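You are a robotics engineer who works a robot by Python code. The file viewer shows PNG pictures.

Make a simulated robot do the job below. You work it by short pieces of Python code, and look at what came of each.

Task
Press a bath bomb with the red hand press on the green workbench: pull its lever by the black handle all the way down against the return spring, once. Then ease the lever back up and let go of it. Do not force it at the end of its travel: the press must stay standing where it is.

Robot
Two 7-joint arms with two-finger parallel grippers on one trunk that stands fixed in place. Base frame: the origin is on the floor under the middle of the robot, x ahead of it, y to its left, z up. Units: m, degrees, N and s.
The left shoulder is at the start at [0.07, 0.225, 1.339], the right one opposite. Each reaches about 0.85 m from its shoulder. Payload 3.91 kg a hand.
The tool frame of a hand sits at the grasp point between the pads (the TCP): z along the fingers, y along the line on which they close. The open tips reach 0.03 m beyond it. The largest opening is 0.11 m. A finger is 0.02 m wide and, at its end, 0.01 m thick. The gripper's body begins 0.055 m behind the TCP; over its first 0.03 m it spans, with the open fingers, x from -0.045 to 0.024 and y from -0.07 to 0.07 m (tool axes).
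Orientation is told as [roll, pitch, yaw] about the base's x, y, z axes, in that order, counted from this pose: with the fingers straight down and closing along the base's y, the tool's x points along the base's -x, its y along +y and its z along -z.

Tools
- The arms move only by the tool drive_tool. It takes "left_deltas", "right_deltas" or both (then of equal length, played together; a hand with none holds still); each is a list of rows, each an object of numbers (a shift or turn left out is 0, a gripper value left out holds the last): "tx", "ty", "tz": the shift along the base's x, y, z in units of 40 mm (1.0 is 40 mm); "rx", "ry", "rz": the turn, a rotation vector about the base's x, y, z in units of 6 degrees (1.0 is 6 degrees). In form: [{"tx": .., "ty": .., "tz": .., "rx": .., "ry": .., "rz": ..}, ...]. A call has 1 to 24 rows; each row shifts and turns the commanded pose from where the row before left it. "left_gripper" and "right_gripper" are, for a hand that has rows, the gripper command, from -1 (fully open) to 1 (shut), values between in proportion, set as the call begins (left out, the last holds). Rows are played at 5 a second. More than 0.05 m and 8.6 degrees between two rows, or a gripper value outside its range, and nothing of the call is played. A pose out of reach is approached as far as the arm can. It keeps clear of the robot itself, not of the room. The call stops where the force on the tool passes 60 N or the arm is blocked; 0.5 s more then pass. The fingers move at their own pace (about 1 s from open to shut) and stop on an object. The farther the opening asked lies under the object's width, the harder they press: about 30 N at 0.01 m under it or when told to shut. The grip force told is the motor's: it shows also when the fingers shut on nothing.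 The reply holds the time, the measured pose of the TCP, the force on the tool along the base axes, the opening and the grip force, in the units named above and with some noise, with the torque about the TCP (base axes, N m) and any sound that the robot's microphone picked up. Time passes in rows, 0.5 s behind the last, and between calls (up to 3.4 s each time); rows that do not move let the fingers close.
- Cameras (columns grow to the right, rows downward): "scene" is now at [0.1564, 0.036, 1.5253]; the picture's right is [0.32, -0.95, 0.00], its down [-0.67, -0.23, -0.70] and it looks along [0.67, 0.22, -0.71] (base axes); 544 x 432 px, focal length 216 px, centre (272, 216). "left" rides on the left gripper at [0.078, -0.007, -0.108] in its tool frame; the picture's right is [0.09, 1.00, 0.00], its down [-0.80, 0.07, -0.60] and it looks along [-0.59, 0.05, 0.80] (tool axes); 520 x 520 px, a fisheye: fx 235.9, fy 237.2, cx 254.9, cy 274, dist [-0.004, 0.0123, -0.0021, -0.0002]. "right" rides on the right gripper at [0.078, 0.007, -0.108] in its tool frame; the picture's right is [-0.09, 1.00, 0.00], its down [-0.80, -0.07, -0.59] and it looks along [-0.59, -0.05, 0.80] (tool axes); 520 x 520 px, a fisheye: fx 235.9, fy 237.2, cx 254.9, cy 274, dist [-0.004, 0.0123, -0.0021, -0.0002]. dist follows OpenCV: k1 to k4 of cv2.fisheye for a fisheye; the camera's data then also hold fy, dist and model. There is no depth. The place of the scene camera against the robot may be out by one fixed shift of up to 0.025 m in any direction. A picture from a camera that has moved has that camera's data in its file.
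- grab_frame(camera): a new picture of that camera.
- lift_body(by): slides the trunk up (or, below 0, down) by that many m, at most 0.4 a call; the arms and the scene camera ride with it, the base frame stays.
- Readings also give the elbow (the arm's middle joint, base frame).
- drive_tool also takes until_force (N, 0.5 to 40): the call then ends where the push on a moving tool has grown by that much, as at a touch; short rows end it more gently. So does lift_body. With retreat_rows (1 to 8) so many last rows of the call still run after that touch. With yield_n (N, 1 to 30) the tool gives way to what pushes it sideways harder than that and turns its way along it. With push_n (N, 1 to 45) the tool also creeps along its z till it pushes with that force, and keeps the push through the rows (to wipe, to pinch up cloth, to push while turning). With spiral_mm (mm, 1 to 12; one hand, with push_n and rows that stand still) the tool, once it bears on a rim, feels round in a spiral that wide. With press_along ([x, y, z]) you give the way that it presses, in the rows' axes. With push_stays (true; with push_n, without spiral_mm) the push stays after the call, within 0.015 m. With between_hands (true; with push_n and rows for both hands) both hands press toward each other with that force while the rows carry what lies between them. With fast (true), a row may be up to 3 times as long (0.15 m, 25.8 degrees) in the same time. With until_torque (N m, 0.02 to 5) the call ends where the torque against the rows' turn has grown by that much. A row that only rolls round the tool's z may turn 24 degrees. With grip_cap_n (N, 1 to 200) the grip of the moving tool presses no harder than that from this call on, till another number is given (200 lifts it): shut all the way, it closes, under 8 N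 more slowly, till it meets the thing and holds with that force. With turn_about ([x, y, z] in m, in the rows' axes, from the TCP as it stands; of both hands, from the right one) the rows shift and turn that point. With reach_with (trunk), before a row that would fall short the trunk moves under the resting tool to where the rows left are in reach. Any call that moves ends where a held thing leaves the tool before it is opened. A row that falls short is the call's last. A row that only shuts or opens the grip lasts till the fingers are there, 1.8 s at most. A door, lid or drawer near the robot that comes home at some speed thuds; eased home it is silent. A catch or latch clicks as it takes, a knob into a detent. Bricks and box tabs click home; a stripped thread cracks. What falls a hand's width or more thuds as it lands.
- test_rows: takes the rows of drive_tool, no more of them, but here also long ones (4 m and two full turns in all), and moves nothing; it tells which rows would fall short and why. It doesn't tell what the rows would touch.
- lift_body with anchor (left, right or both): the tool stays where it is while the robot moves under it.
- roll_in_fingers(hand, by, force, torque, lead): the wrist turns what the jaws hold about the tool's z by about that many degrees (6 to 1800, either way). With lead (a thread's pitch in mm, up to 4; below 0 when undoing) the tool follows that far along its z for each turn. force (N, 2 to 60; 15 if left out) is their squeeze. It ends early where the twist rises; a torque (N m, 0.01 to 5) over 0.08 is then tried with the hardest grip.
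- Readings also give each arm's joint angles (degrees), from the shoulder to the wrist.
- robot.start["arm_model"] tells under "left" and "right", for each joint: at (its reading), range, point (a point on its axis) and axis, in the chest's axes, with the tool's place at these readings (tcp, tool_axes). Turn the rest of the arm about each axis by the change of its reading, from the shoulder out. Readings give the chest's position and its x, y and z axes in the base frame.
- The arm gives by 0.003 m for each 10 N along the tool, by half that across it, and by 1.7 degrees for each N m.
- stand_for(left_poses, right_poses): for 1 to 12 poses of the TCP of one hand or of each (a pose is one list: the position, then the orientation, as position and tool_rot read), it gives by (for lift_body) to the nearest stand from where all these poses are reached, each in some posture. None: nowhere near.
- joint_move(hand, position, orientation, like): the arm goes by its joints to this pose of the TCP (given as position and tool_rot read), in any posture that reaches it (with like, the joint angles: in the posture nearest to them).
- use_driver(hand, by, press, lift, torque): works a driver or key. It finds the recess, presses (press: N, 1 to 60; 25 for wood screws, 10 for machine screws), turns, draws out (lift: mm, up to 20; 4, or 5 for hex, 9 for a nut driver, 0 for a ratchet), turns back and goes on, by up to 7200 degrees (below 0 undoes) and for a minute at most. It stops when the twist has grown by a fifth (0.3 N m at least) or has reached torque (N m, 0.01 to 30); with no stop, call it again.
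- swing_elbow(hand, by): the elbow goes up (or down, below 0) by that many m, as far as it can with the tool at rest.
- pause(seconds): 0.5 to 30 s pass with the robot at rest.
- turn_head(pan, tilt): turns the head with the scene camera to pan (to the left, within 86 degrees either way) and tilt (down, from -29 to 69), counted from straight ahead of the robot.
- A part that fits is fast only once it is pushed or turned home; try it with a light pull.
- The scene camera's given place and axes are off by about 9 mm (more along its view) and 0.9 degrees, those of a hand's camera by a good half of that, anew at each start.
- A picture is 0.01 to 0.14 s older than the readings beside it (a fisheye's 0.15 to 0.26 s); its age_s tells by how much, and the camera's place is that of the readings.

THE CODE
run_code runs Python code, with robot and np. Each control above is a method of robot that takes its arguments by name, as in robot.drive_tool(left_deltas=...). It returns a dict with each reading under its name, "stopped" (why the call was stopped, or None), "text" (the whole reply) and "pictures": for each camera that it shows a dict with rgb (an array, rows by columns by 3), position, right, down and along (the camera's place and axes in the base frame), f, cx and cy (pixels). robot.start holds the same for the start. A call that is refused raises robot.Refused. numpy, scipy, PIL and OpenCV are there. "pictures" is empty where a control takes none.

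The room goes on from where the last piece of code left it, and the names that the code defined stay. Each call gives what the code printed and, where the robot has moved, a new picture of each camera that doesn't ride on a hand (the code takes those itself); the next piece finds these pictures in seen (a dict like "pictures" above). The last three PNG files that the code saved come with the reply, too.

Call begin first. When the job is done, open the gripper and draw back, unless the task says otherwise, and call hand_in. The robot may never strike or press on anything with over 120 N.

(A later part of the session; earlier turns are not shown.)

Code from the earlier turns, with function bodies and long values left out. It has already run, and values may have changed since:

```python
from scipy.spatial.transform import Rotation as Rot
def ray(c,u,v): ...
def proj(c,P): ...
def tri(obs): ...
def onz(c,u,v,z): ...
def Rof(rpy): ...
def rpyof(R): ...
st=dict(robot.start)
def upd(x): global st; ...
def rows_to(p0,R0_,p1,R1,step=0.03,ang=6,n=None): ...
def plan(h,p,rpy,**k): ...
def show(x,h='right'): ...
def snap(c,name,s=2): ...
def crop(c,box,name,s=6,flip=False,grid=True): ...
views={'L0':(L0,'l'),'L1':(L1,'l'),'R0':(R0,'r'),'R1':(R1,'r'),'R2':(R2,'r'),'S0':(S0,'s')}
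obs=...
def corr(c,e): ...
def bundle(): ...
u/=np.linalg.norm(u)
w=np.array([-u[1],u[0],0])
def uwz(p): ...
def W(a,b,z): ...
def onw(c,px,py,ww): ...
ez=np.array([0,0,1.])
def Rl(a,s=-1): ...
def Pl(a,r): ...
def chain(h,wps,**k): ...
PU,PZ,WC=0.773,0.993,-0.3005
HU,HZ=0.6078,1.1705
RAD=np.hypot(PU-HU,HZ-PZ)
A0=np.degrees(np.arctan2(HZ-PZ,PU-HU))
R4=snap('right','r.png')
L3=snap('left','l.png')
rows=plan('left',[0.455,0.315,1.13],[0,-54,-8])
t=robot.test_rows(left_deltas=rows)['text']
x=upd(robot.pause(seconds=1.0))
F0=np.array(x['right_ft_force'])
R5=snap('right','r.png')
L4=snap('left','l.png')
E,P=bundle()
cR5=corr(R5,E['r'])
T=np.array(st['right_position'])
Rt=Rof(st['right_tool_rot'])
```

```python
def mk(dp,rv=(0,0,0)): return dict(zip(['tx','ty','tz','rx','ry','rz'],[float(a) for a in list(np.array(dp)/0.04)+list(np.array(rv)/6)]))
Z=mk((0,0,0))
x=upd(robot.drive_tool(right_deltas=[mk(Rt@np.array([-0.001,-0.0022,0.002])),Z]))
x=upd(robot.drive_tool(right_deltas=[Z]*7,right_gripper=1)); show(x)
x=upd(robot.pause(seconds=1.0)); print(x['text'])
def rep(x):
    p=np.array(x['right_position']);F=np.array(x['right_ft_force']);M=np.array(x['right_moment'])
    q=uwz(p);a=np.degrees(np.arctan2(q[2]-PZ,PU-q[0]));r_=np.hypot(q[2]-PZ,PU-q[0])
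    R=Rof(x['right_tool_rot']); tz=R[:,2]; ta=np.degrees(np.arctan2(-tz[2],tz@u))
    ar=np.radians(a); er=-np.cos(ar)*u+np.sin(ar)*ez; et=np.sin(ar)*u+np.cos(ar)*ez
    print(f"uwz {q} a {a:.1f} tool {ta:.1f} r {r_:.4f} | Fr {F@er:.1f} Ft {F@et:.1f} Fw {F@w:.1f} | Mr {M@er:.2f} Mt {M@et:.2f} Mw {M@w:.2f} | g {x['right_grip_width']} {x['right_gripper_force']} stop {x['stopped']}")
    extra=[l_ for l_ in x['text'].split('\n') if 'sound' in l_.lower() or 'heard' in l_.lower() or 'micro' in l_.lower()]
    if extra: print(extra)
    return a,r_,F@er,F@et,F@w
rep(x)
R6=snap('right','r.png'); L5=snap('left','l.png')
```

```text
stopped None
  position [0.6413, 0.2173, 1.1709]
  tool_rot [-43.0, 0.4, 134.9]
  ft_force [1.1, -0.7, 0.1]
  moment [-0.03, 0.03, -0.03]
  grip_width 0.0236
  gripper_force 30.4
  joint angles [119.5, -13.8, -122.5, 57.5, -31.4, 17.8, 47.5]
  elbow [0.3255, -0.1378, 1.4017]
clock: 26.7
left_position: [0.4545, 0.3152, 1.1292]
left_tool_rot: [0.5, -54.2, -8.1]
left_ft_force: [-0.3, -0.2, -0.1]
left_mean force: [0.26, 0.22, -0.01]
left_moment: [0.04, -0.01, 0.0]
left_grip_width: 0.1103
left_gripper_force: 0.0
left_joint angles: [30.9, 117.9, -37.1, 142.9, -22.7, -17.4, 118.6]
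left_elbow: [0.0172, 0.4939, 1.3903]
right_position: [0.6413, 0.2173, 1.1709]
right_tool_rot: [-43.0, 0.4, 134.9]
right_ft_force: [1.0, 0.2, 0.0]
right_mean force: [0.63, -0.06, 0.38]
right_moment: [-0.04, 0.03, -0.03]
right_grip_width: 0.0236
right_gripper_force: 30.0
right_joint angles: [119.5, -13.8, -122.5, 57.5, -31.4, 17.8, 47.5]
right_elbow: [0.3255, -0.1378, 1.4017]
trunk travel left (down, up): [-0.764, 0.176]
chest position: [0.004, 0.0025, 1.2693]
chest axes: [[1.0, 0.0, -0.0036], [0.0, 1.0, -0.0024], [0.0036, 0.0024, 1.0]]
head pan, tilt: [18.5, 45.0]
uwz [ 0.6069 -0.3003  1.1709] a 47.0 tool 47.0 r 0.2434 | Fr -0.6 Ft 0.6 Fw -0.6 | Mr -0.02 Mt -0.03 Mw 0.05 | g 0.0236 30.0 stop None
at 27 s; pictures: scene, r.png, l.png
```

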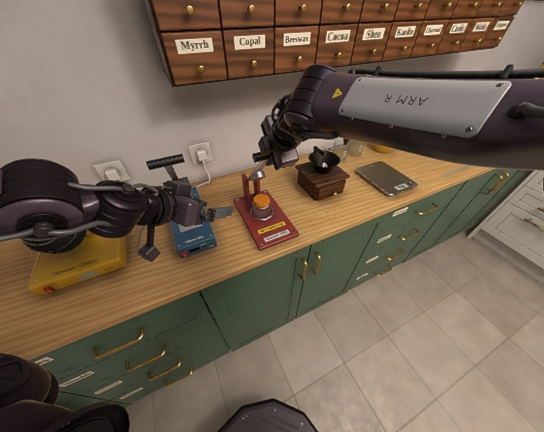

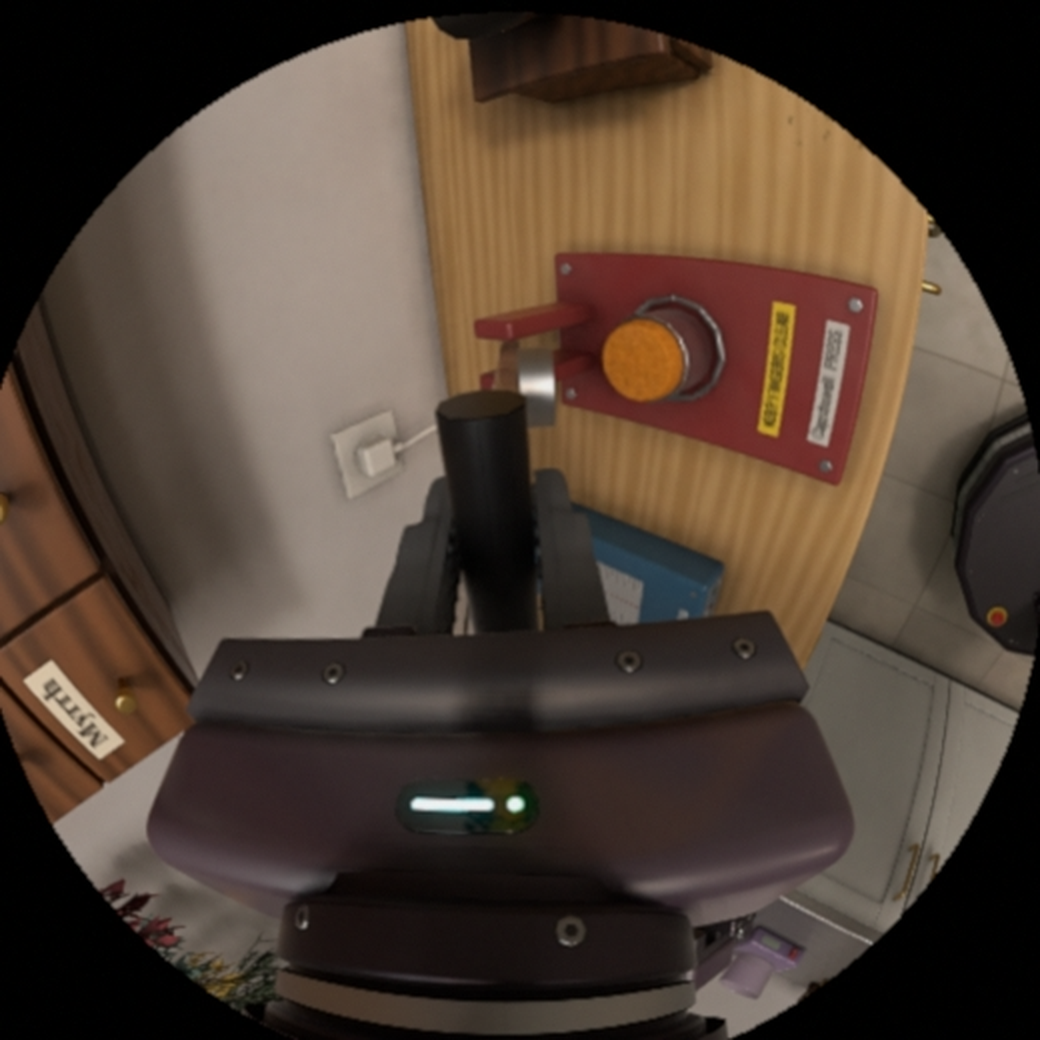

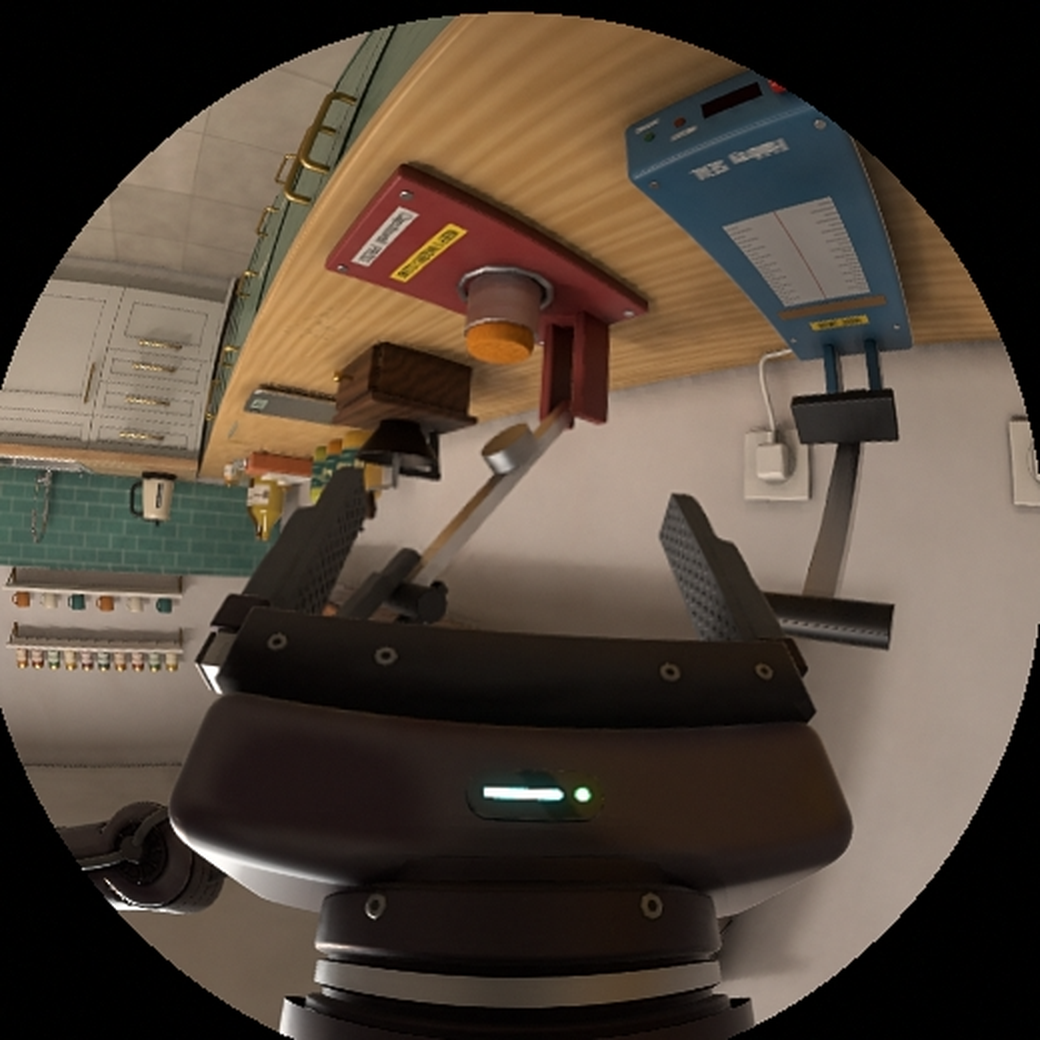

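```python
PZ=0.992
q=uwz(np.array(st['right_position'])); ac=np.degrees(np.arctan2(q[2]-PZ,PU-q[0])); rc=np.hypot(q[2]-PZ,PU-q[0]); Astart=ac; Rstart=rc
Pstart=np.array(st['right_position'])
log=[]
def arc(da,n,dr=0,dw=0,hold=3,**k):
    global ac,rc
    rows=[]
    for i in range(n):
        a0=ac+da*i/n;a1=ac+da*(i+1)/n
        dp=Pl(a1,rc+dr*(i+1)/n)-Pl(a0,rc+dr*i/n)+w*dw/n
        rv=Rot.from_matrix(Rl(a1)@Rl(a0).T).as_rotvec(degrees=True)
        rows.append(mk(dp,rv))
    x=upd(robot.drive_tool(right_deltas=rows+[Z]*hold,**k))
    ac+=da;rc+=dr
    y=dict(x)
    if x.get('right_mean force') is not None and hold>=2: y['right_ft_force']=x['right_mean force']
    print(f'cmd {ac:.1f}',end=' '); o=rep(y); log.append((ac,)+o)
    return x,o
for i in range(3):
    x,o=arc(-4,4)
    if x['stopped'] or abs(o[2])>6 or o[3]>25: break
print(x['text'])
L6=snap('left','l.png')
```

```text
cmd 43.1 uwz [ 0.5946 -0.3007  1.1601] a 43.3 tool 43.1 r 0.2451 | Fr -0.0 Ft 1.3 Fw -0.1 | Mr 0.13 Mt -0.06 Mw 0.06 | g 0.0236 29.8 stop None
cmd 39.1 uwz [ 0.584  -0.3007  1.1476] a 39.5 tool 38.8 r 0.2448 | Fr -0.7 Ft 1.7 Fw -1.2 | Mr 0.08 Mt -0.08 Mw -0.13 | g 0.0236 30.3 stop None
cmd 35.1 uwz [ 0.5731 -0.3013  1.1354] a 35.7 tool 35.0 r 0.2460 | Fr 1.1 Ft 1.8 Fw -2.2 | Mr 0.21 Mt -0.11 Mw 0.04 | g 0.0236 29.6 stop None
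clock: 31.2
left_position: [0.4542, 0.3146, 1.1297]
left_tool_rot: [0.5, -54.1, -8.4]
left_ft_force: [0.0, -0.3, 0.8]
left_mean force: [-0.33, -0.43, -0.12]
left_moment: [-0.02, 0.0, -0.01]
left_grip_width: 0.1103
left_gripper_force: 0.1
left_joint angles: [30.9, 117.9, -37.3, 142.8, -22.6, -17.3, 118.5]
left_elbow: [0.0172, 0.4939, 1.3903]
right_position: [0.6181, 0.1927, 1.1354]
right_tool_rot: [-55.0, 0.4, 134.6]
right_ft_force: [1.4, -1.8, 2.4]
right_mean force: [1.68, -1.49, 2.07]
right_moment: [-0.19, -0.14, 0.03]
right_grip_width: 0.0236
right_gripper_force: 29.6
right_joint angles: [117.2, -2.1, -122.5, 79.5, -20.8, -6.7, 47.4]
right_elbow: [0.3386, -0.1954, 1.3961]
right joints allow a turn about the tool's z of: [220.0, -70.0]
trunk travel left (down, up): [-0.764, 0.176]
chest position: [0.0049, 0.0021, 1.2696]
chest axes: [[1.0, -0.0001, -0.0034], [0.0001, 1.0, -0.0017], [0.0034, 0.0017, 1.0]]
head pan, tilt: [18.5, 45.0]
at 31 s; pictures: scene, l.png
```

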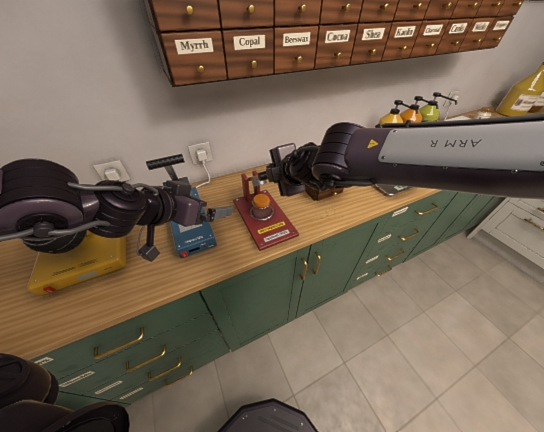

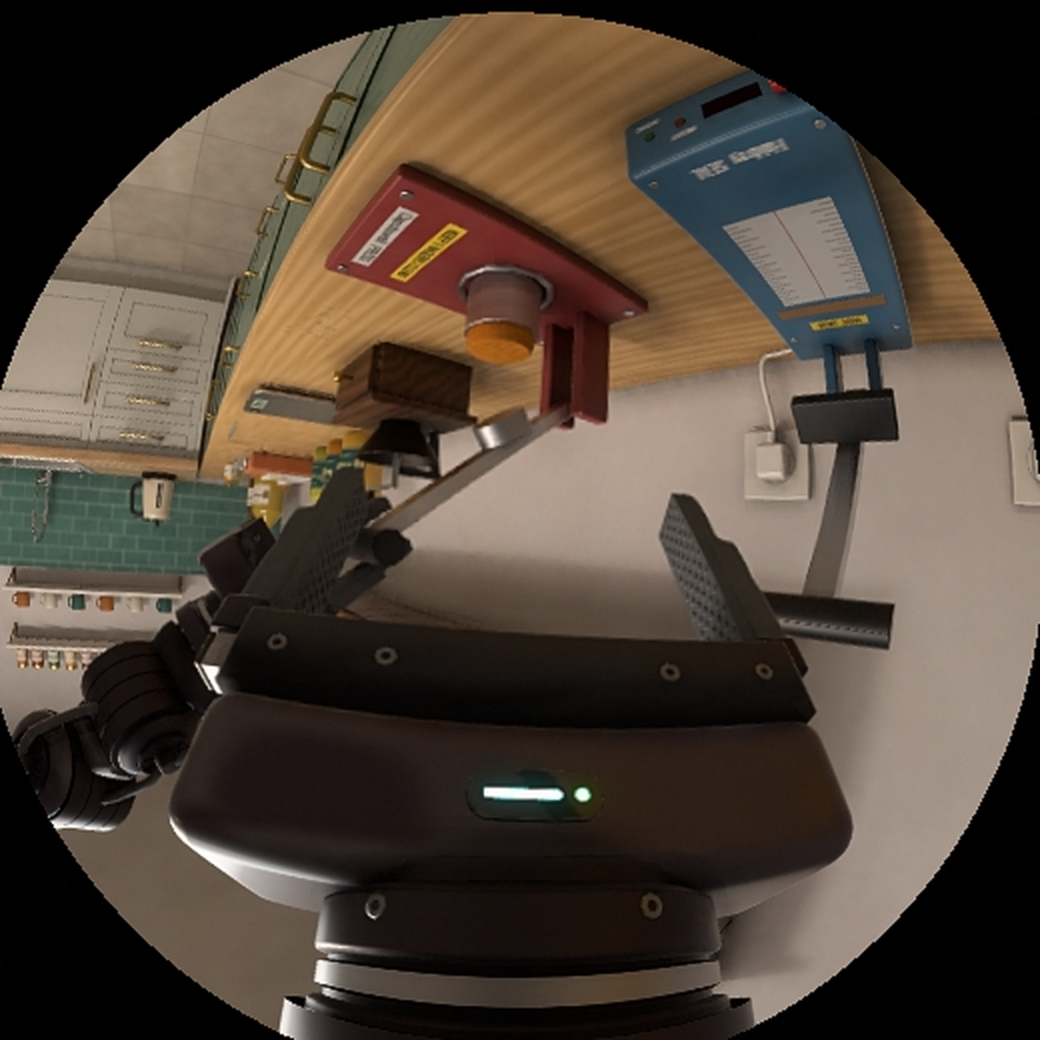

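```python
for i in range(6):
    x,o=arc(-4,4,dr=np.clip(o[2]*0.00025,-.0015,.0015),dw=np.clip(o[4]*0.00015,-.001,.001))
    if x['stopped'] or abs(o[2])>6 or o[3]>10: break
L7=snap('left','l.png'); R7=snap('right','r.png')
```

```text
cmd 31.1 uwz [ 0.5639 -0.3006  1.119 ] a 31.3 tool 31.1 r 0.2446 | Fr 0.1 Ft 2.8 Fw -0.1 | Mr -0.03 Mt -0.22 Mw -0.07 | g 0.0236 29.9 stop None
cmd 27.1 uwz [ 0.5548 -0.2999  1.1053] a 27.4 tool 26.9 r 0.2459 | Fr 1.7 Ft 2.3 Fw 0.1 | Mr 0.10 Mt -0.02 Mw 0.04 | g 0.0236 30.1 stop None
cmd 23.1 uwz [ 0.5477 -0.3011  1.0905] a 23.6 tool 22.9 r 0.2459 | Fr 3.5 Ft 2.3 Fw 1.0 | Mr 0.12 Mt -0.03 Mw 0.06 | g 0.0236 29.9 stop None
cmd 19.1 uwz [ 0.5406 -0.3008  1.0744] a 19.5 tool 18.9 r 0.2466 | Fr 0.9 Ft 3.4 Fw 0.0 | Mr 0.13 Mt 0.06 Mw -0.13 | g 0.0236 30.1 stop None
cmd 15.1 uwz [ 0.5353 -0.3     1.0591] a 15.8 tool 14.6 r 0.2470 | Fr 1.4 Ft 3.5 Fw 0.0 | Mr 0.12 Mt -0.04 Mw 0.01 | g 0.0236 29.8 stop None
cmd 11.1 uwz [ 0.5294 -0.3003  1.0408] a 11.3 tool 10.7 r 0.2484 | Fr 0.8 Ft 3.1 Fw 0.3 | Mr 0.10 Mt 0.01 Mw -0.08 | g 0.0236 30.1 stop None
at 40 s; pictures: scene, l.png, r.png
```

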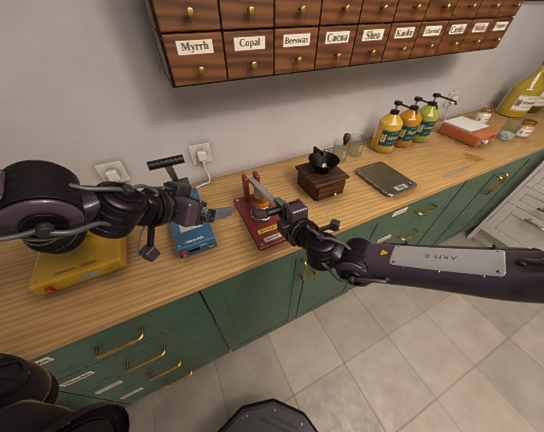

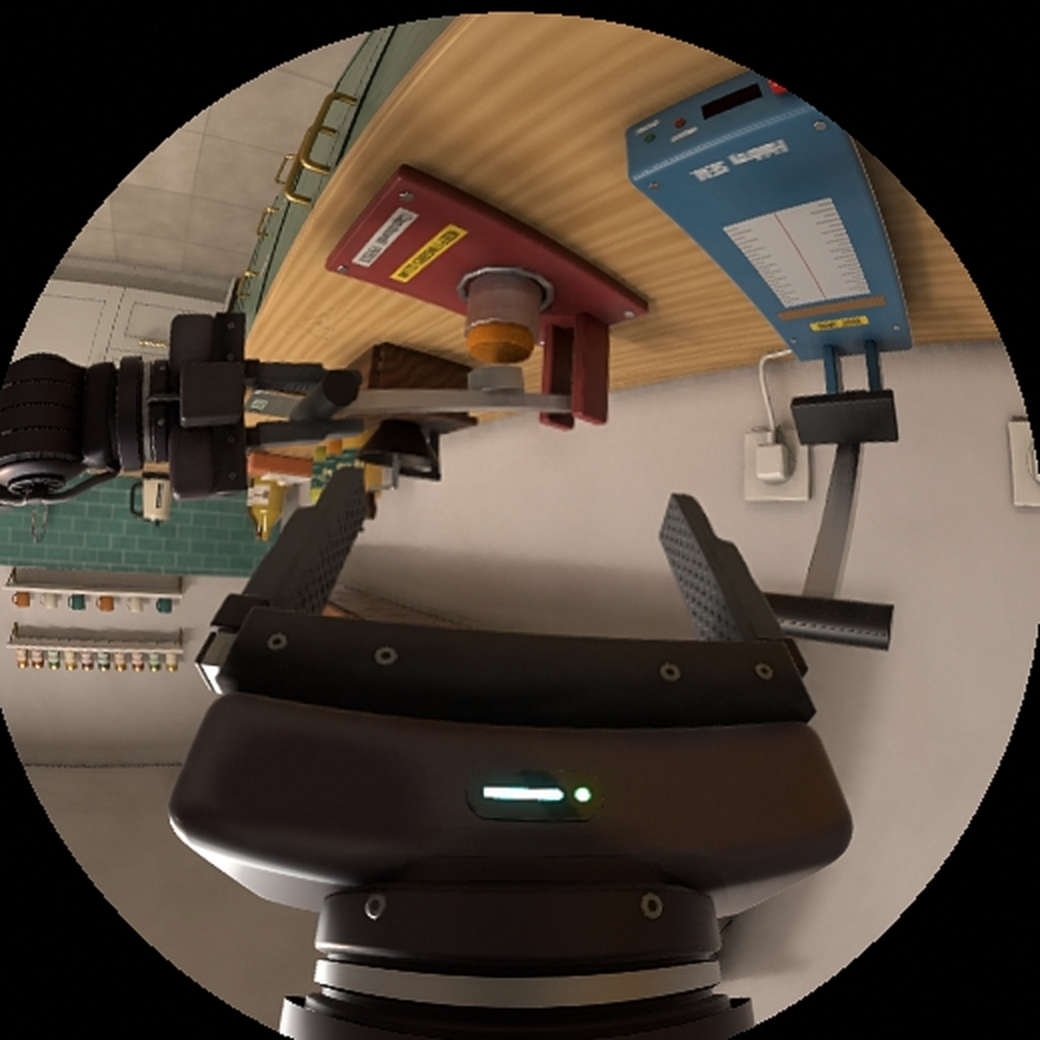

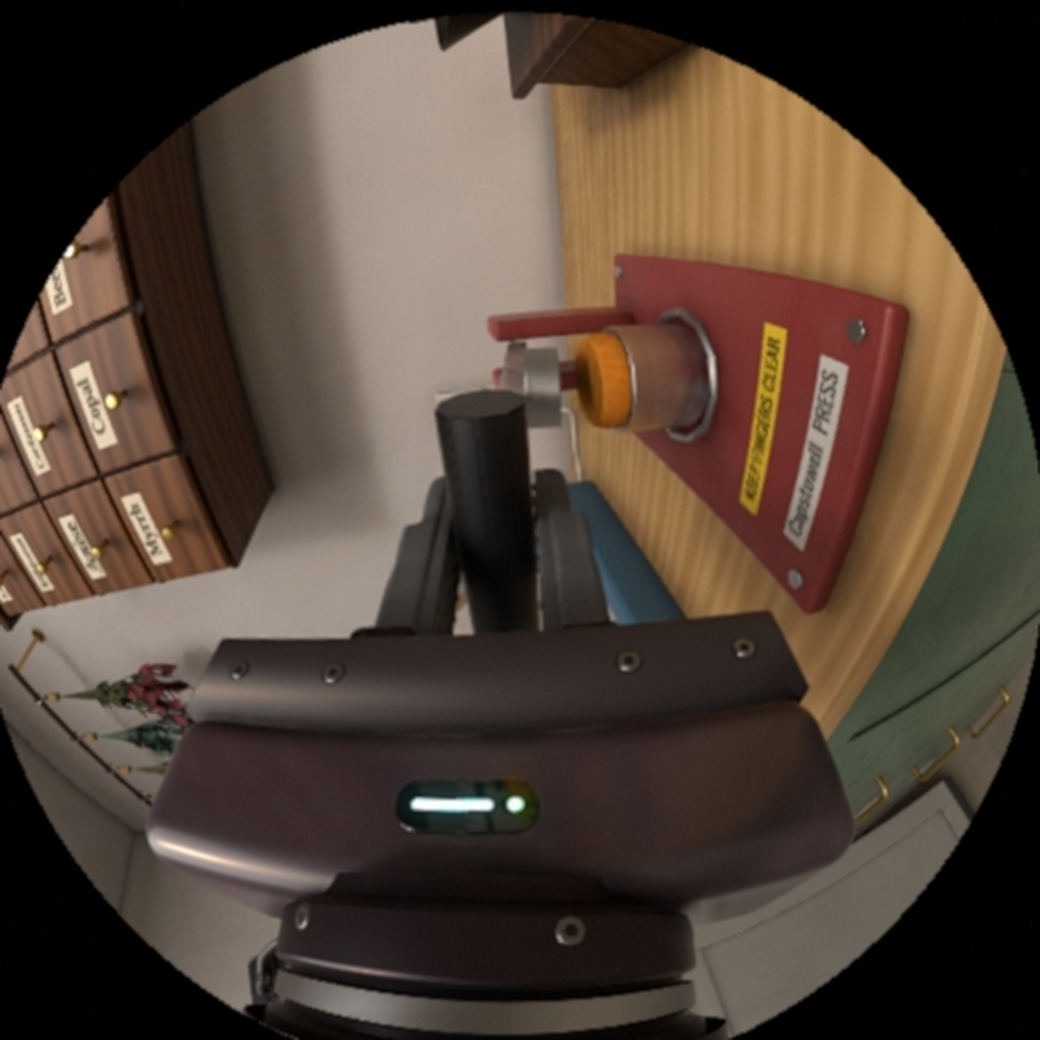

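```python
for i in range(5):
    x,o=arc(-2,6,dr=np.clip(o[2]*0.0002,-.001,.001),dw=np.clip(o[4]*0.0001,-.001,.001),until_force=5)
    if x['stopped'] or abs(o[2])>6 or o[3]>7: break
L8=snap('left','l.png'); R8=snap('right','r.png')
crop(L8,(100,90,340,250),'l.png',5,True)
```

```text
cmd 9.1 uwz [ 0.5288 -0.3007  1.0325] a 9.4 tool 8.8 r 0.2475 | Fr 3.2 Ft 3.7 Fw -0.6 | Mr 0.17 Mt -0.04 Mw -0.06 | g 0.0236 29.6 stop None
cmd 7.1 uwz [ 0.5275 -0.3013  1.0258] a 7.8 tool 6.5 r 0.2478 | Fr 2.4 Ft 3.6 Fw -0.1 | Mr 0.14 Mt 0.03 Mw -0.05 | g 0.0236 29.7 stop None
cmd 5.1 uwz [ 0.5254 -0.3008  1.0158] a 5.5 tool 4.6 r 0.2487 | Fr 1.4 Ft 3.6 Fw 0.3 | Mr 0.12 Mt -0.03 Mw 0.06 | g 0.0236 29.4 stop None
cmd 3.1 uwz [ 0.5255 -0.3014  1.0075] a 3.6 tool 2.5 r 0.2480 | Fr 1.6 Ft 4.2 Fw 0.3 | Mr 0.11 Mt -0.03 Mw -0.11 | g 0.0236 30.0 stop None
cmd 1.1 uwz [ 0.5247 -0.3011  0.9994] a 1.7 tool 0.6 r 0.2484 | Fr 1.3 Ft 3.6 Fw 0.1 | Mr 0.13 Mt -0.01 Mw 0.08 | g 0.0236 29.9 stop None
at 50 s; pictures: scene, r.png, l.png
```

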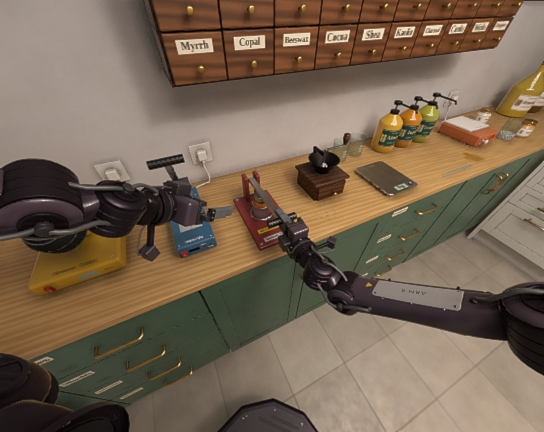

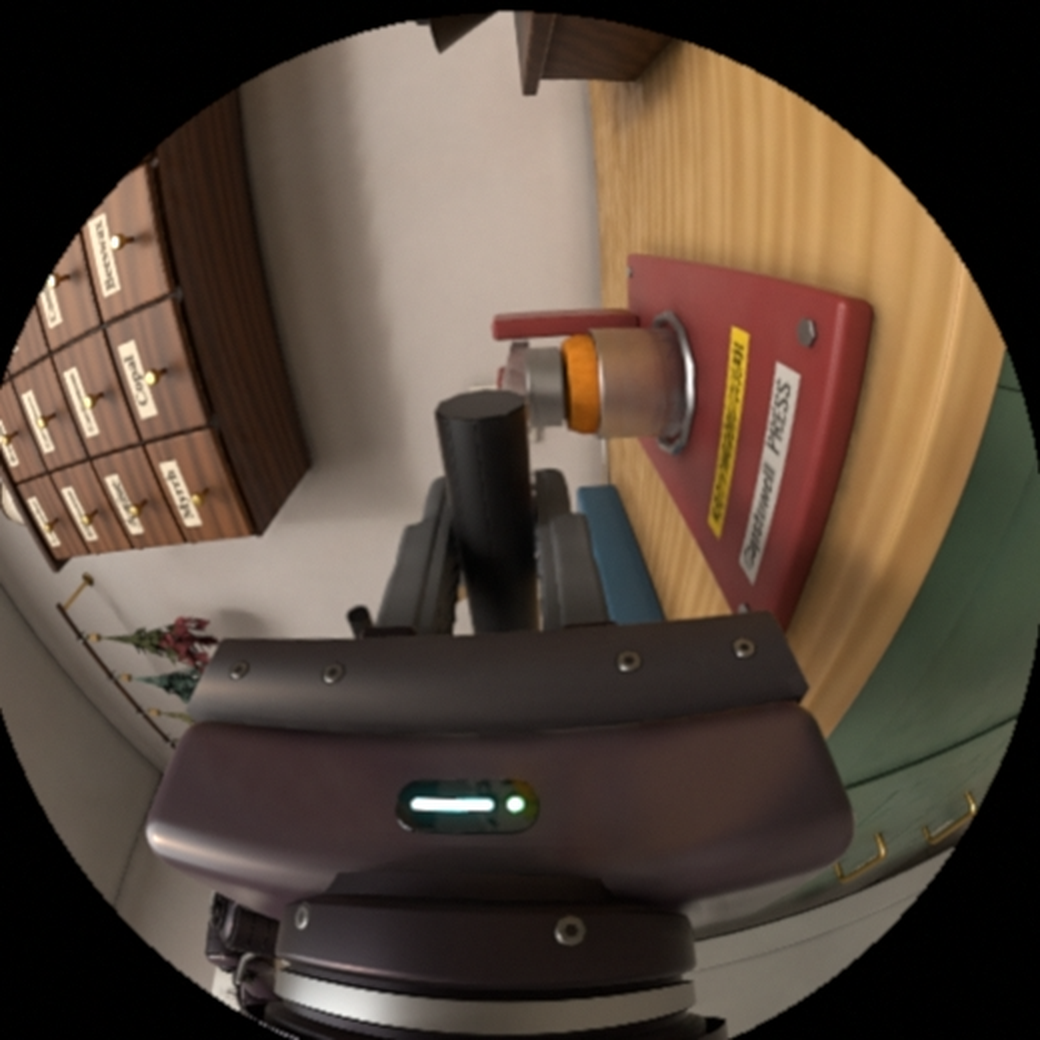

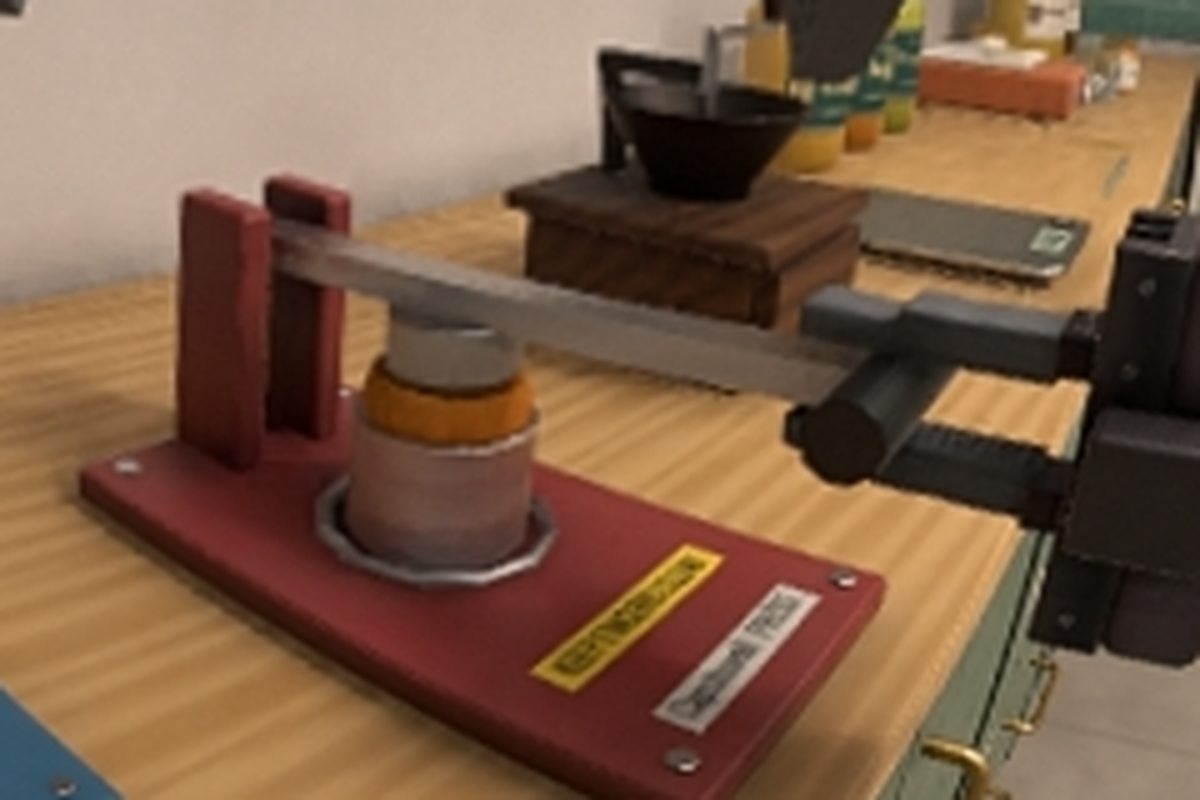

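```python
for i in range(10):
    x,o=arc(-0.5,3,dr=np.clip(o[2]*0.00015,-.0005,.0005),until_force=6)
    if x['stopped'] or abs(o[2])>6 or o[3]>8: break
print(x['text'])
L9=snap('left','l.png'); R9=snap('right','r.png')
crop(L9,(100,90,340,250),'l.png',5,True)
```

```text
cmd 0.6 uwz [ 0.5236 -0.301   0.9979] a 1.4 tool 0.1 r 0.2495 | Fr -1.1 Ft 4.3 Fw -0.2 | Mr 0.04 Mt 0.04 Mw -0.12 | g 0.0236 29.4 stop None
cmd 0.1 uwz [ 0.5229 -0.3006  0.9955] a 0.8 tool -0.3 r 0.2501 | Fr -1.3 Ft 4.0 Fw -0.2 | Mr 0.01 Mt -0.03 Mw -0.10 | g 0.0236 30.3 stop None
cmd -0.4 uwz [ 0.5238 -0.301   0.9952] a 0.7 tool -0.8 r 0.2492 | Fr 1.1 Ft 7.3 Fw 0.6 | Mr 0.04 Mt -0.02 Mw 0.08 | g 0.0236 30.4 stop None
cmd -0.9 uwz [ 0.5238 -0.301   0.9948] a 0.6 tool -1.1 r 0.2492 | Fr 0.3 Ft 10.5 Fw -0.1 | Mr -0.05 Mt -0.02 Mw 0.23 | g 0.0236 30.1 stop None
clock: 55.8
left_position: [0.4549, 0.3161, 1.1286]
left_tool_rot: [0.6, -54.1, -8.4]
left_ft_force: [0.3, 0.0, 1.0]
left_mean force: [0.21, -0.02, 0.03]
left_moment: [-0.02, 0.0, -0.03]
left_grip_width: 0.1103
left_gripper_force: 0.0
left_joint angles: [30.5, 117.8, -37.1, 142.6, -22.5, -17.3, 118.5]
left_elbow: [0.0191, 0.4933, 1.3903]
right_position: [0.5831, 0.158, 0.9948]
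right_tool_rot: [-91.1, 0.0, 134.7]
right_ft_force: [0.2, -0.2, 11.6]
right_mean force: [-0.06, -0.22, 10.51]
right_moment: [-0.13, 0.2, -0.02]
right_grip_width: 0.0236
right_gripper_force: 30.1
right_joint angles: [72.1, 9.0, -124.0, 76.4, 45.1, -24.3, -10.7]
right_elbow: [0.3512, -0.2576, 1.1662]
right joints allow a turn about the tool's z of: [260.0, -180.0]
trunk travel left (down, up): [-0.764, 0.176]
chest position: [0.003, 0.001, 1.2701]
chest axes: [[1.0, 0.0, -0.0021], [0.0, 1.0, -0.0014], [0.0021, 0.0014, 1.0]]
head pan, tilt: [18.5, 45.0]
at 56 s; pictures: scene, r.png, l.png
```

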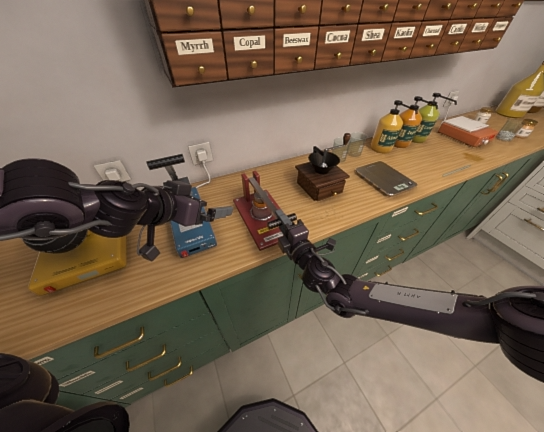

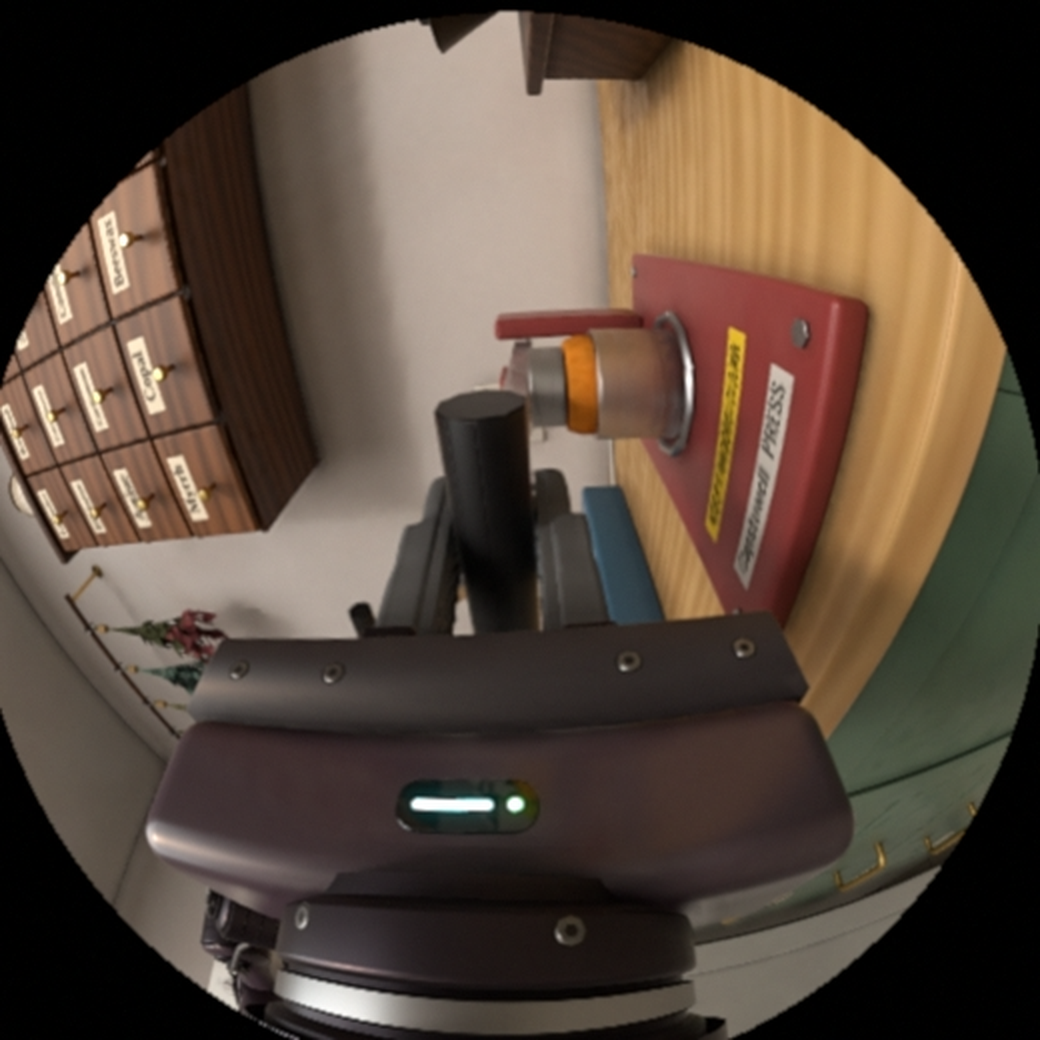

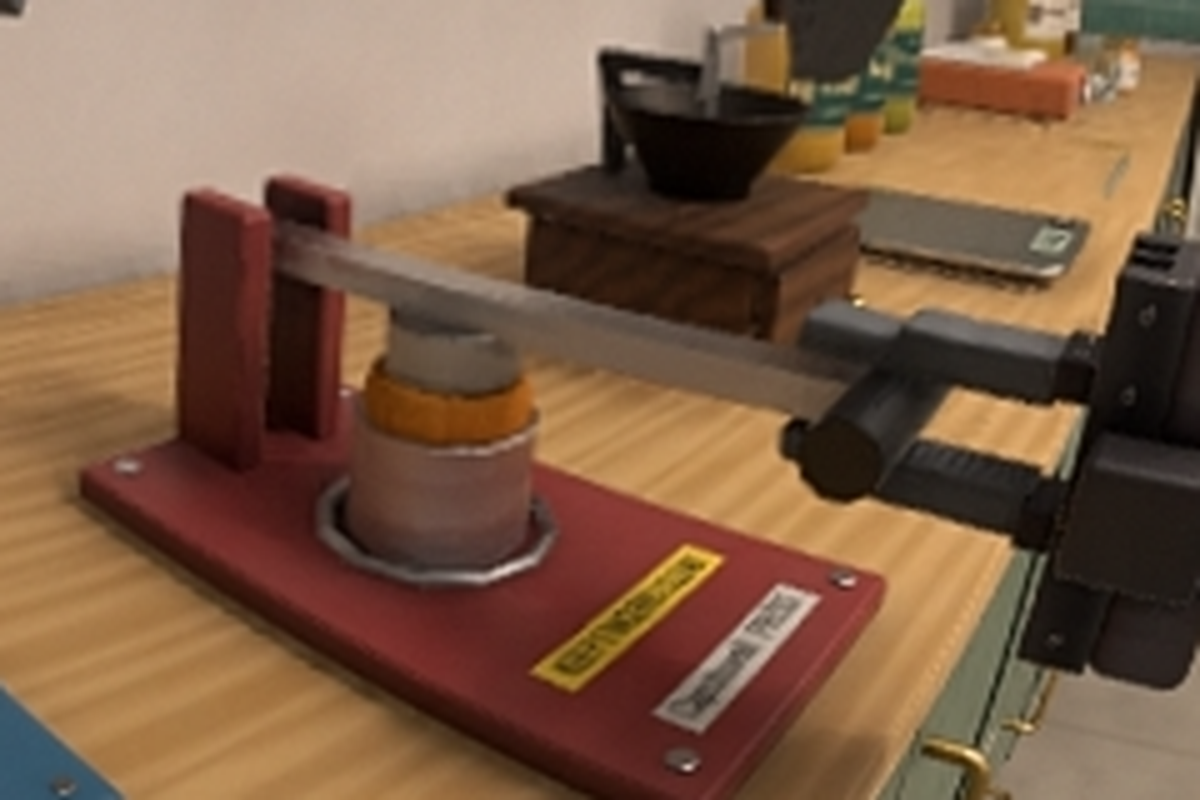

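```python
for i in range(3):
    x,o=arc(-0.4,3,hold=4,until_force=8)
    if x['stopped'] or abs(o[2])>6 or o[3]>15: break
x=upd(robot.pause(seconds=1.0)); rep(x)
L10=snap('left','l.png')
crop(L10,(100,90,340,250),'l.png',5,True)
```

```text
cmd -1.3 uwz [ 0.5248 -0.3014  0.9962] a 1.0 tool -1.7 r 0.2482 | Fr -0.2 Ft 13.1 Fw 0.2 | Mr 0.12 Mt 0.04 Mw 0.29 | g 0.0236 30.2 stop None
cmd -1.7 uwz [ 0.5248 -0.3014  0.996 ] a 0.9 tool -2.1 r 0.2482 | Fr 1.3 Ft 16.5 Fw -0.4 | Mr 0.07 Mt 0.03 Mw 0.23 | g 0.0236 30.5 stop None
uwz [ 0.5248 -0.3014  0.996 ] a 0.9 tool -2.1 r 0.2482 | Fr 2.0 Ft 16.3 Fw -0.3 | Mr 0.11 Mt 0.02 Mw 0.25 | g 0.0236 30.1 stop None
at 60 s; pictures: scene, l.png
```

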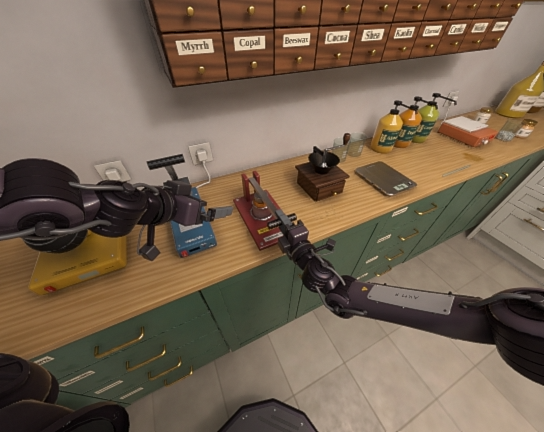

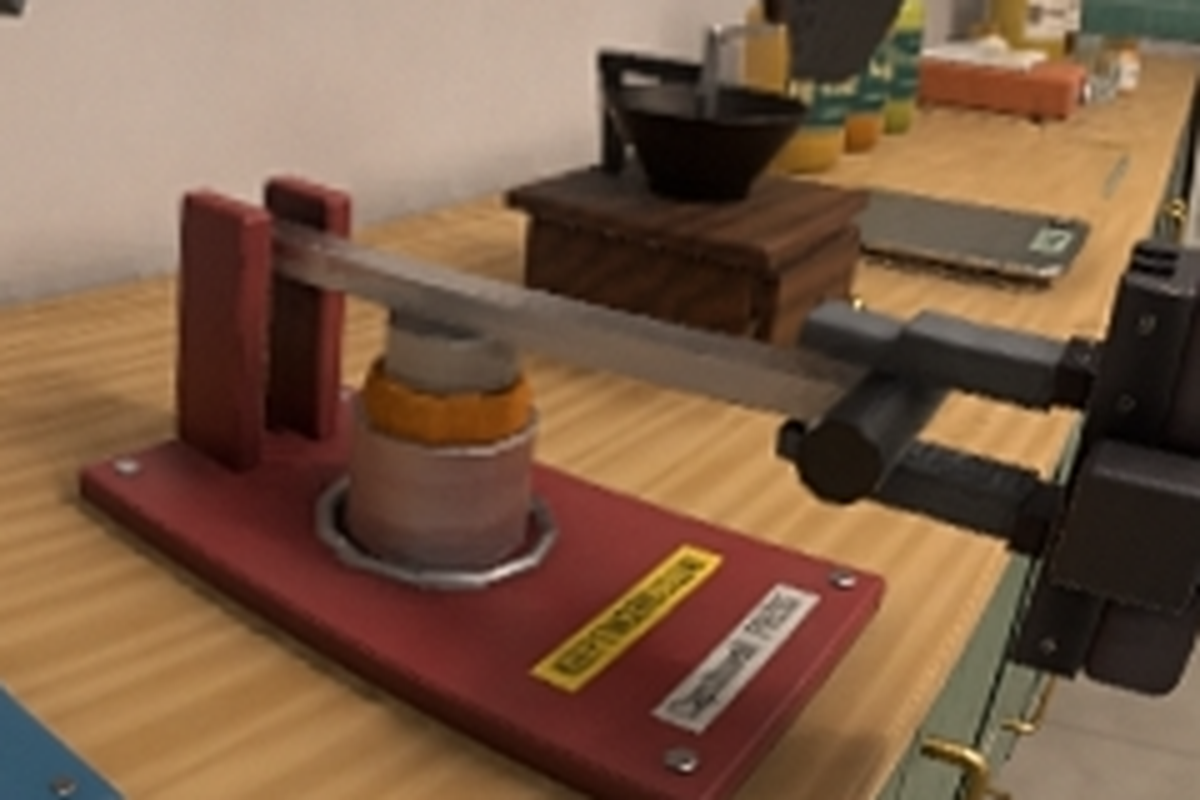

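```python
x,o=arc(1.8,4)
for i in range(10):
    x,o=arc(4,5,dr=-0.0004+np.clip(o[2]*0.00025,-.0015,.0015),dw=np.clip(o[4]*0.00015,-.001,.001))
    if x['stopped'] or abs(o[2])>6 or abs(o[3])>8 or o[0]>40: break
L11=snap('left','l.png')
```

```text
cmd 0.1 uwz [ 0.5253 -0.3003  0.9963] a 1.0 tool -0.9 r 0.2477 | Fr -1.9 Ft 4.8 Fw -1.9 | Mr 0.01 Mt -0.01 Mw -0.28 | g 0.0236 30.3 stop None
cmd 4.1 uwz [ 0.5259 -0.3005  1.0128] a 4.8 tool 3.5 r 0.2480 | Fr 0.4 Ft 4.3 Fw 0.7 | Mr 0.02 Mt -0.05 Mw -0.09 | g 0.0236 30.7 stop None
cmd 8.1 uwz [ 0.5275 -0.3012  1.0299] a 8.8 tool 7.6 r 0.2484 | Fr 0.9 Ft 3.1 Fw 0.5 | Mr -0.01 Mt -0.05 Mw 0.08 | g 0.0236 29.9 stop None
cmd 12.1 uwz [ 0.5311 -0.3011  1.0458] a 12.5 tool 11.8 r 0.2478 | Fr -0.1 Ft 3.4 Fw -0.0 | Mr 0.03 Mt -0.02 Mw 0.02 | g 0.0236 30.0 stop None
cmd 16.1 uwz [ 0.5362 -0.2994  1.0625] a 16.6 tool 15.9 r 0.2471 | Fr -1.6 Ft 3.2 Fw 0.6 | Mr -0.15 Mt 0.08 Mw 0.04 | g 0.0236 29.8 stop None
cmd 20.1 uwz [ 0.5413 -0.3003  1.0781] a 20.4 tool 20.1 r 0.2472 | Fr -0.1 Ft 1.9 Fw 0.6 | Mr -0.01 Mt -0.06 Mw 0.18 | g 0.0236 29.7 stop None
cmd 24.1 uwz [ 0.5492 -0.3012  1.0949] a 24.7 tool 24.0 r 0.2463 | Fr -0.1 Ft 2.5 Fw 1.7 | Mr 0.09 Mt -0.03 Mw 0.08 | g 0.0236 30.0 stop None
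cmd 28.1 uwz [ 0.5557 -0.3005  1.1095] a 28.4 tool 28.0 r 0.2470 | Fr 1.6 Ft 2.2 Fw 0.3 | Mr 0.03 Mt 0.06 Mw 0.07 | g 0.0236 29.5 stop None
cmd 32.1 uwz [ 0.5658 -0.3001  1.1248] a 32.7 tool 31.9 r 0.2461 | Fr -2.2 Ft 2.3 Fw -1.7 | Mr -0.02 Mt 0.02 Mw -0.04 | g 0.0236 30.2 stop None
cmd 36.1 uwz [ 0.574  -0.2995  1.1374] a 36.2 tool 35.9 r 0.2465 | Fr 0.3 Ft 2.7 Fw -0.8 | Mr 0.02 Mt -0.04 Mw -0.09 | g 0.0236 29.9 stop None
cmd 40.1 uwz [ 0.5852 -0.3012  1.1504] a 40.1 tool 40.1 r 0.2457 | Fr 1.1 Ft 1.8 Fw -1.5 | Mr 0.01 Mt 0.09 Mw 0.05 | g 0.0236 30.5 stop None
at 79 s; pictures: scene, l.png
```

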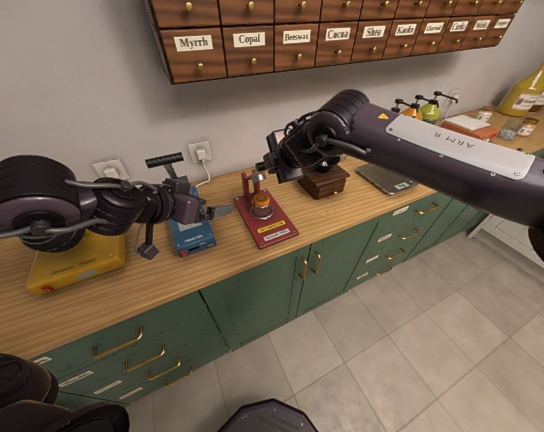

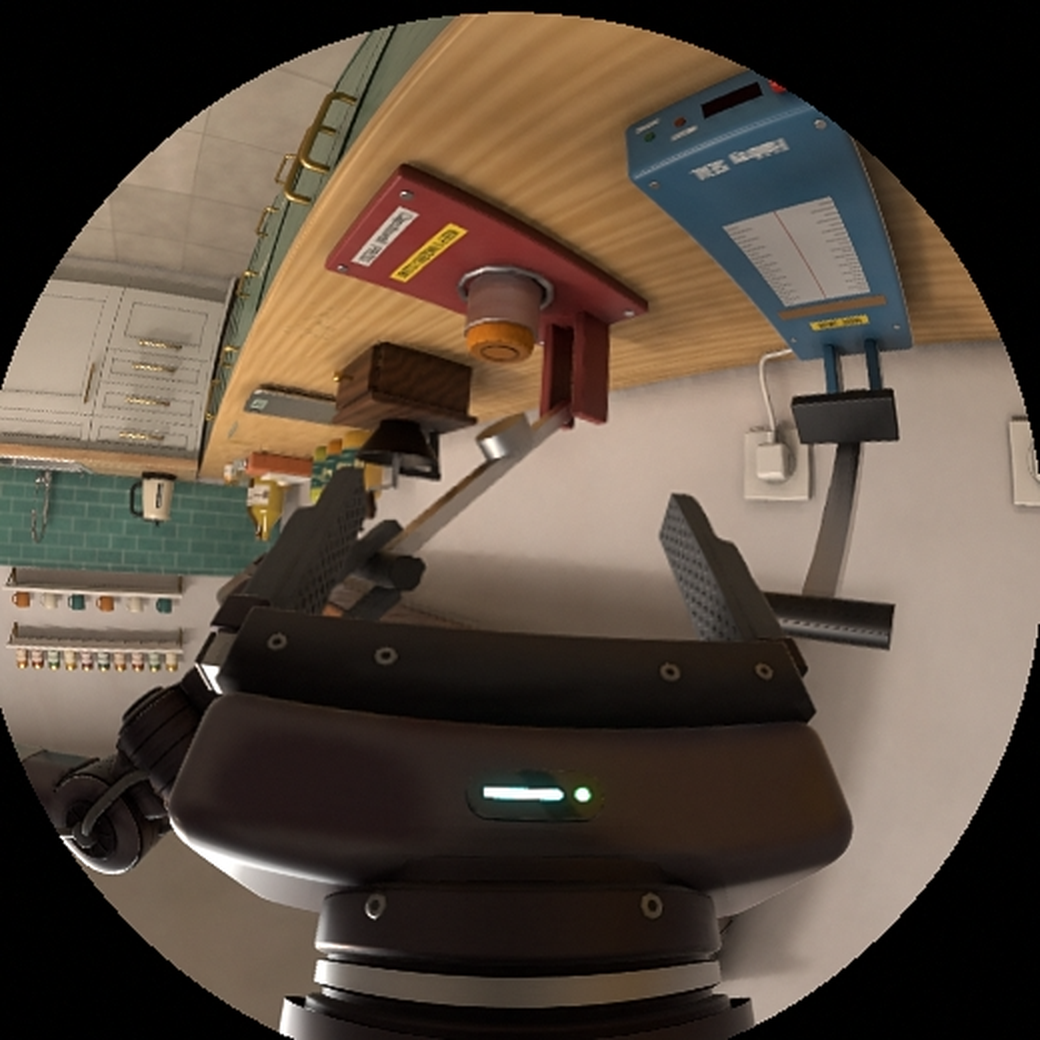

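```python
x,o=arc(4,6,dr=-0.0004+np.clip(o[2]*0.00025,-.001,.001),dw=np.clip(o[4]*0.00015,-.001,.001))
x,o=arc(2,5,dr=-0.0002+np.clip(o[2]*0.00025,-.001,.001))
for i in range(4):
    x,o=arc(0.5,3,hold=4,dr=np.clip(o[2]*0.0002,-.001,.001))
    if o[3]<0.3 or ac>47.4: break
print(Pstart,st['right_position'])
```

```text
cmd 44.1 uwz [ 0.5973 -0.3001  1.1622] a 44.1 tool 44.0 r 0.2446 | Fr 1.4 Ft 1.9 Fw 0.4 | Mr -0.02 Mt -0.03 Mw -0.02 | g 0.0236 30.0 stop None
cmd 46.1 uwz [ 0.6041 -0.3007  1.168 ] a 46.2 tool 45.9 r 0.2439 | Fr 0.9 Ft 1.8 Fw 1.1 | Mr -0.08 Mt 0.12 Mw 0.01 | g 0.0236 30.3 stop None
cmd 46.6 uwz [ 0.6047 -0.3     1.171 ] a 46.8 tool 46.5 r 0.2457 | Fr 0.4 Ft 1.4 Fw 1.0 | Mr 0.02 Mt -0.01 Mw -0.01 | g 0.0236 30.4 stop None
cmd 47.1 uwz [ 0.6057 -0.3005  1.172 ] a 47.1 tool 46.9 r 0.2457 | Fr 1.2 Ft 0.3 Fw 1.4 | Mr -0.01 Mt -0.23 Mw -0.05 | g 0.0236 30.4 stop None
cmd 47.6 uwz [ 0.6058 -0.3005  1.1719] a 47.1 tool 47.7 r 0.2456 | Fr 0.3 Ft -5.9 Fw 2.4 | Mr -0.02 Mt -0.01 Mw -0.11 | g 0.0236 29.9 stop None
[0.6413 0.2173 1.1709] [0.6407, 0.2164, 1.1719]
at 87 s; pictures: scene
```

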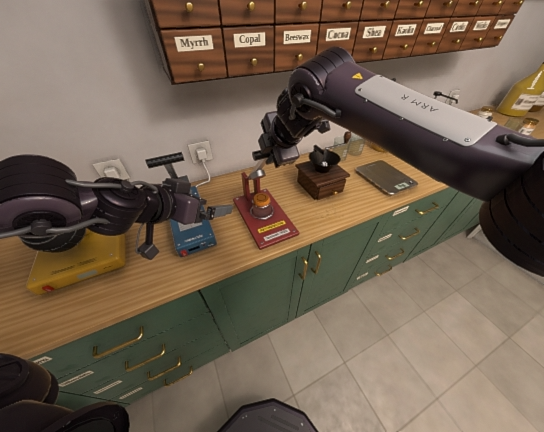

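```python
x,o=arc(-0.4,2,hold=3)
x=upd(robot.drive_tool(right_deltas=[Z]*7,right_gripper=-0.4)); rep(x)
Rt=Rof(st['right_tool_rot'])
rows=[mk(-Rt[:,2]*0.012)]*10
t=robot.test_rows(right_deltas=rows)['text'];print(t)
if x['right_grip_width']>0.05 and 'every row' in t:
    x=upd(robot.drive_tool(right_deltas=rows,until_force=5)); rep(x)
x=upd(robot.pause(seconds=1.0))
R12=snap('right','r.png'); L12=snap('left','l.png')
```

```text
cmd 47.2 uwz [ 0.6058 -0.3005  1.1719] a 47.1 tool 47.5 r 0.2456 | Fr 1.2 Ft -1.8 Fw 2.3 | Mr -0.09 Mt 0.03 Mw 0.07 | g 0.0236 29.4 stop None
uwz [ 0.606  -0.3015  1.1729] a 47.3 tool 47.4 r 0.2462 | Fr 0.5 Ft -0.2 Fw 0.2 | Mr 0.01 Mt 0.00 Mw 0.01 | g 0.0763 0.1 stop None
every row is in reach
uwz [ 0.5251 -0.3003  1.261 ] a 47.3 tool 47.4 r 0.3658 | Fr 0.4 Ft -0.2 Fw 0.1 | Mr -0.02 Mt -0.03 Mw -0.01 | g 0.0763 0.0 stop None
at 96 s; pictures: scene, r.png, l.png
```

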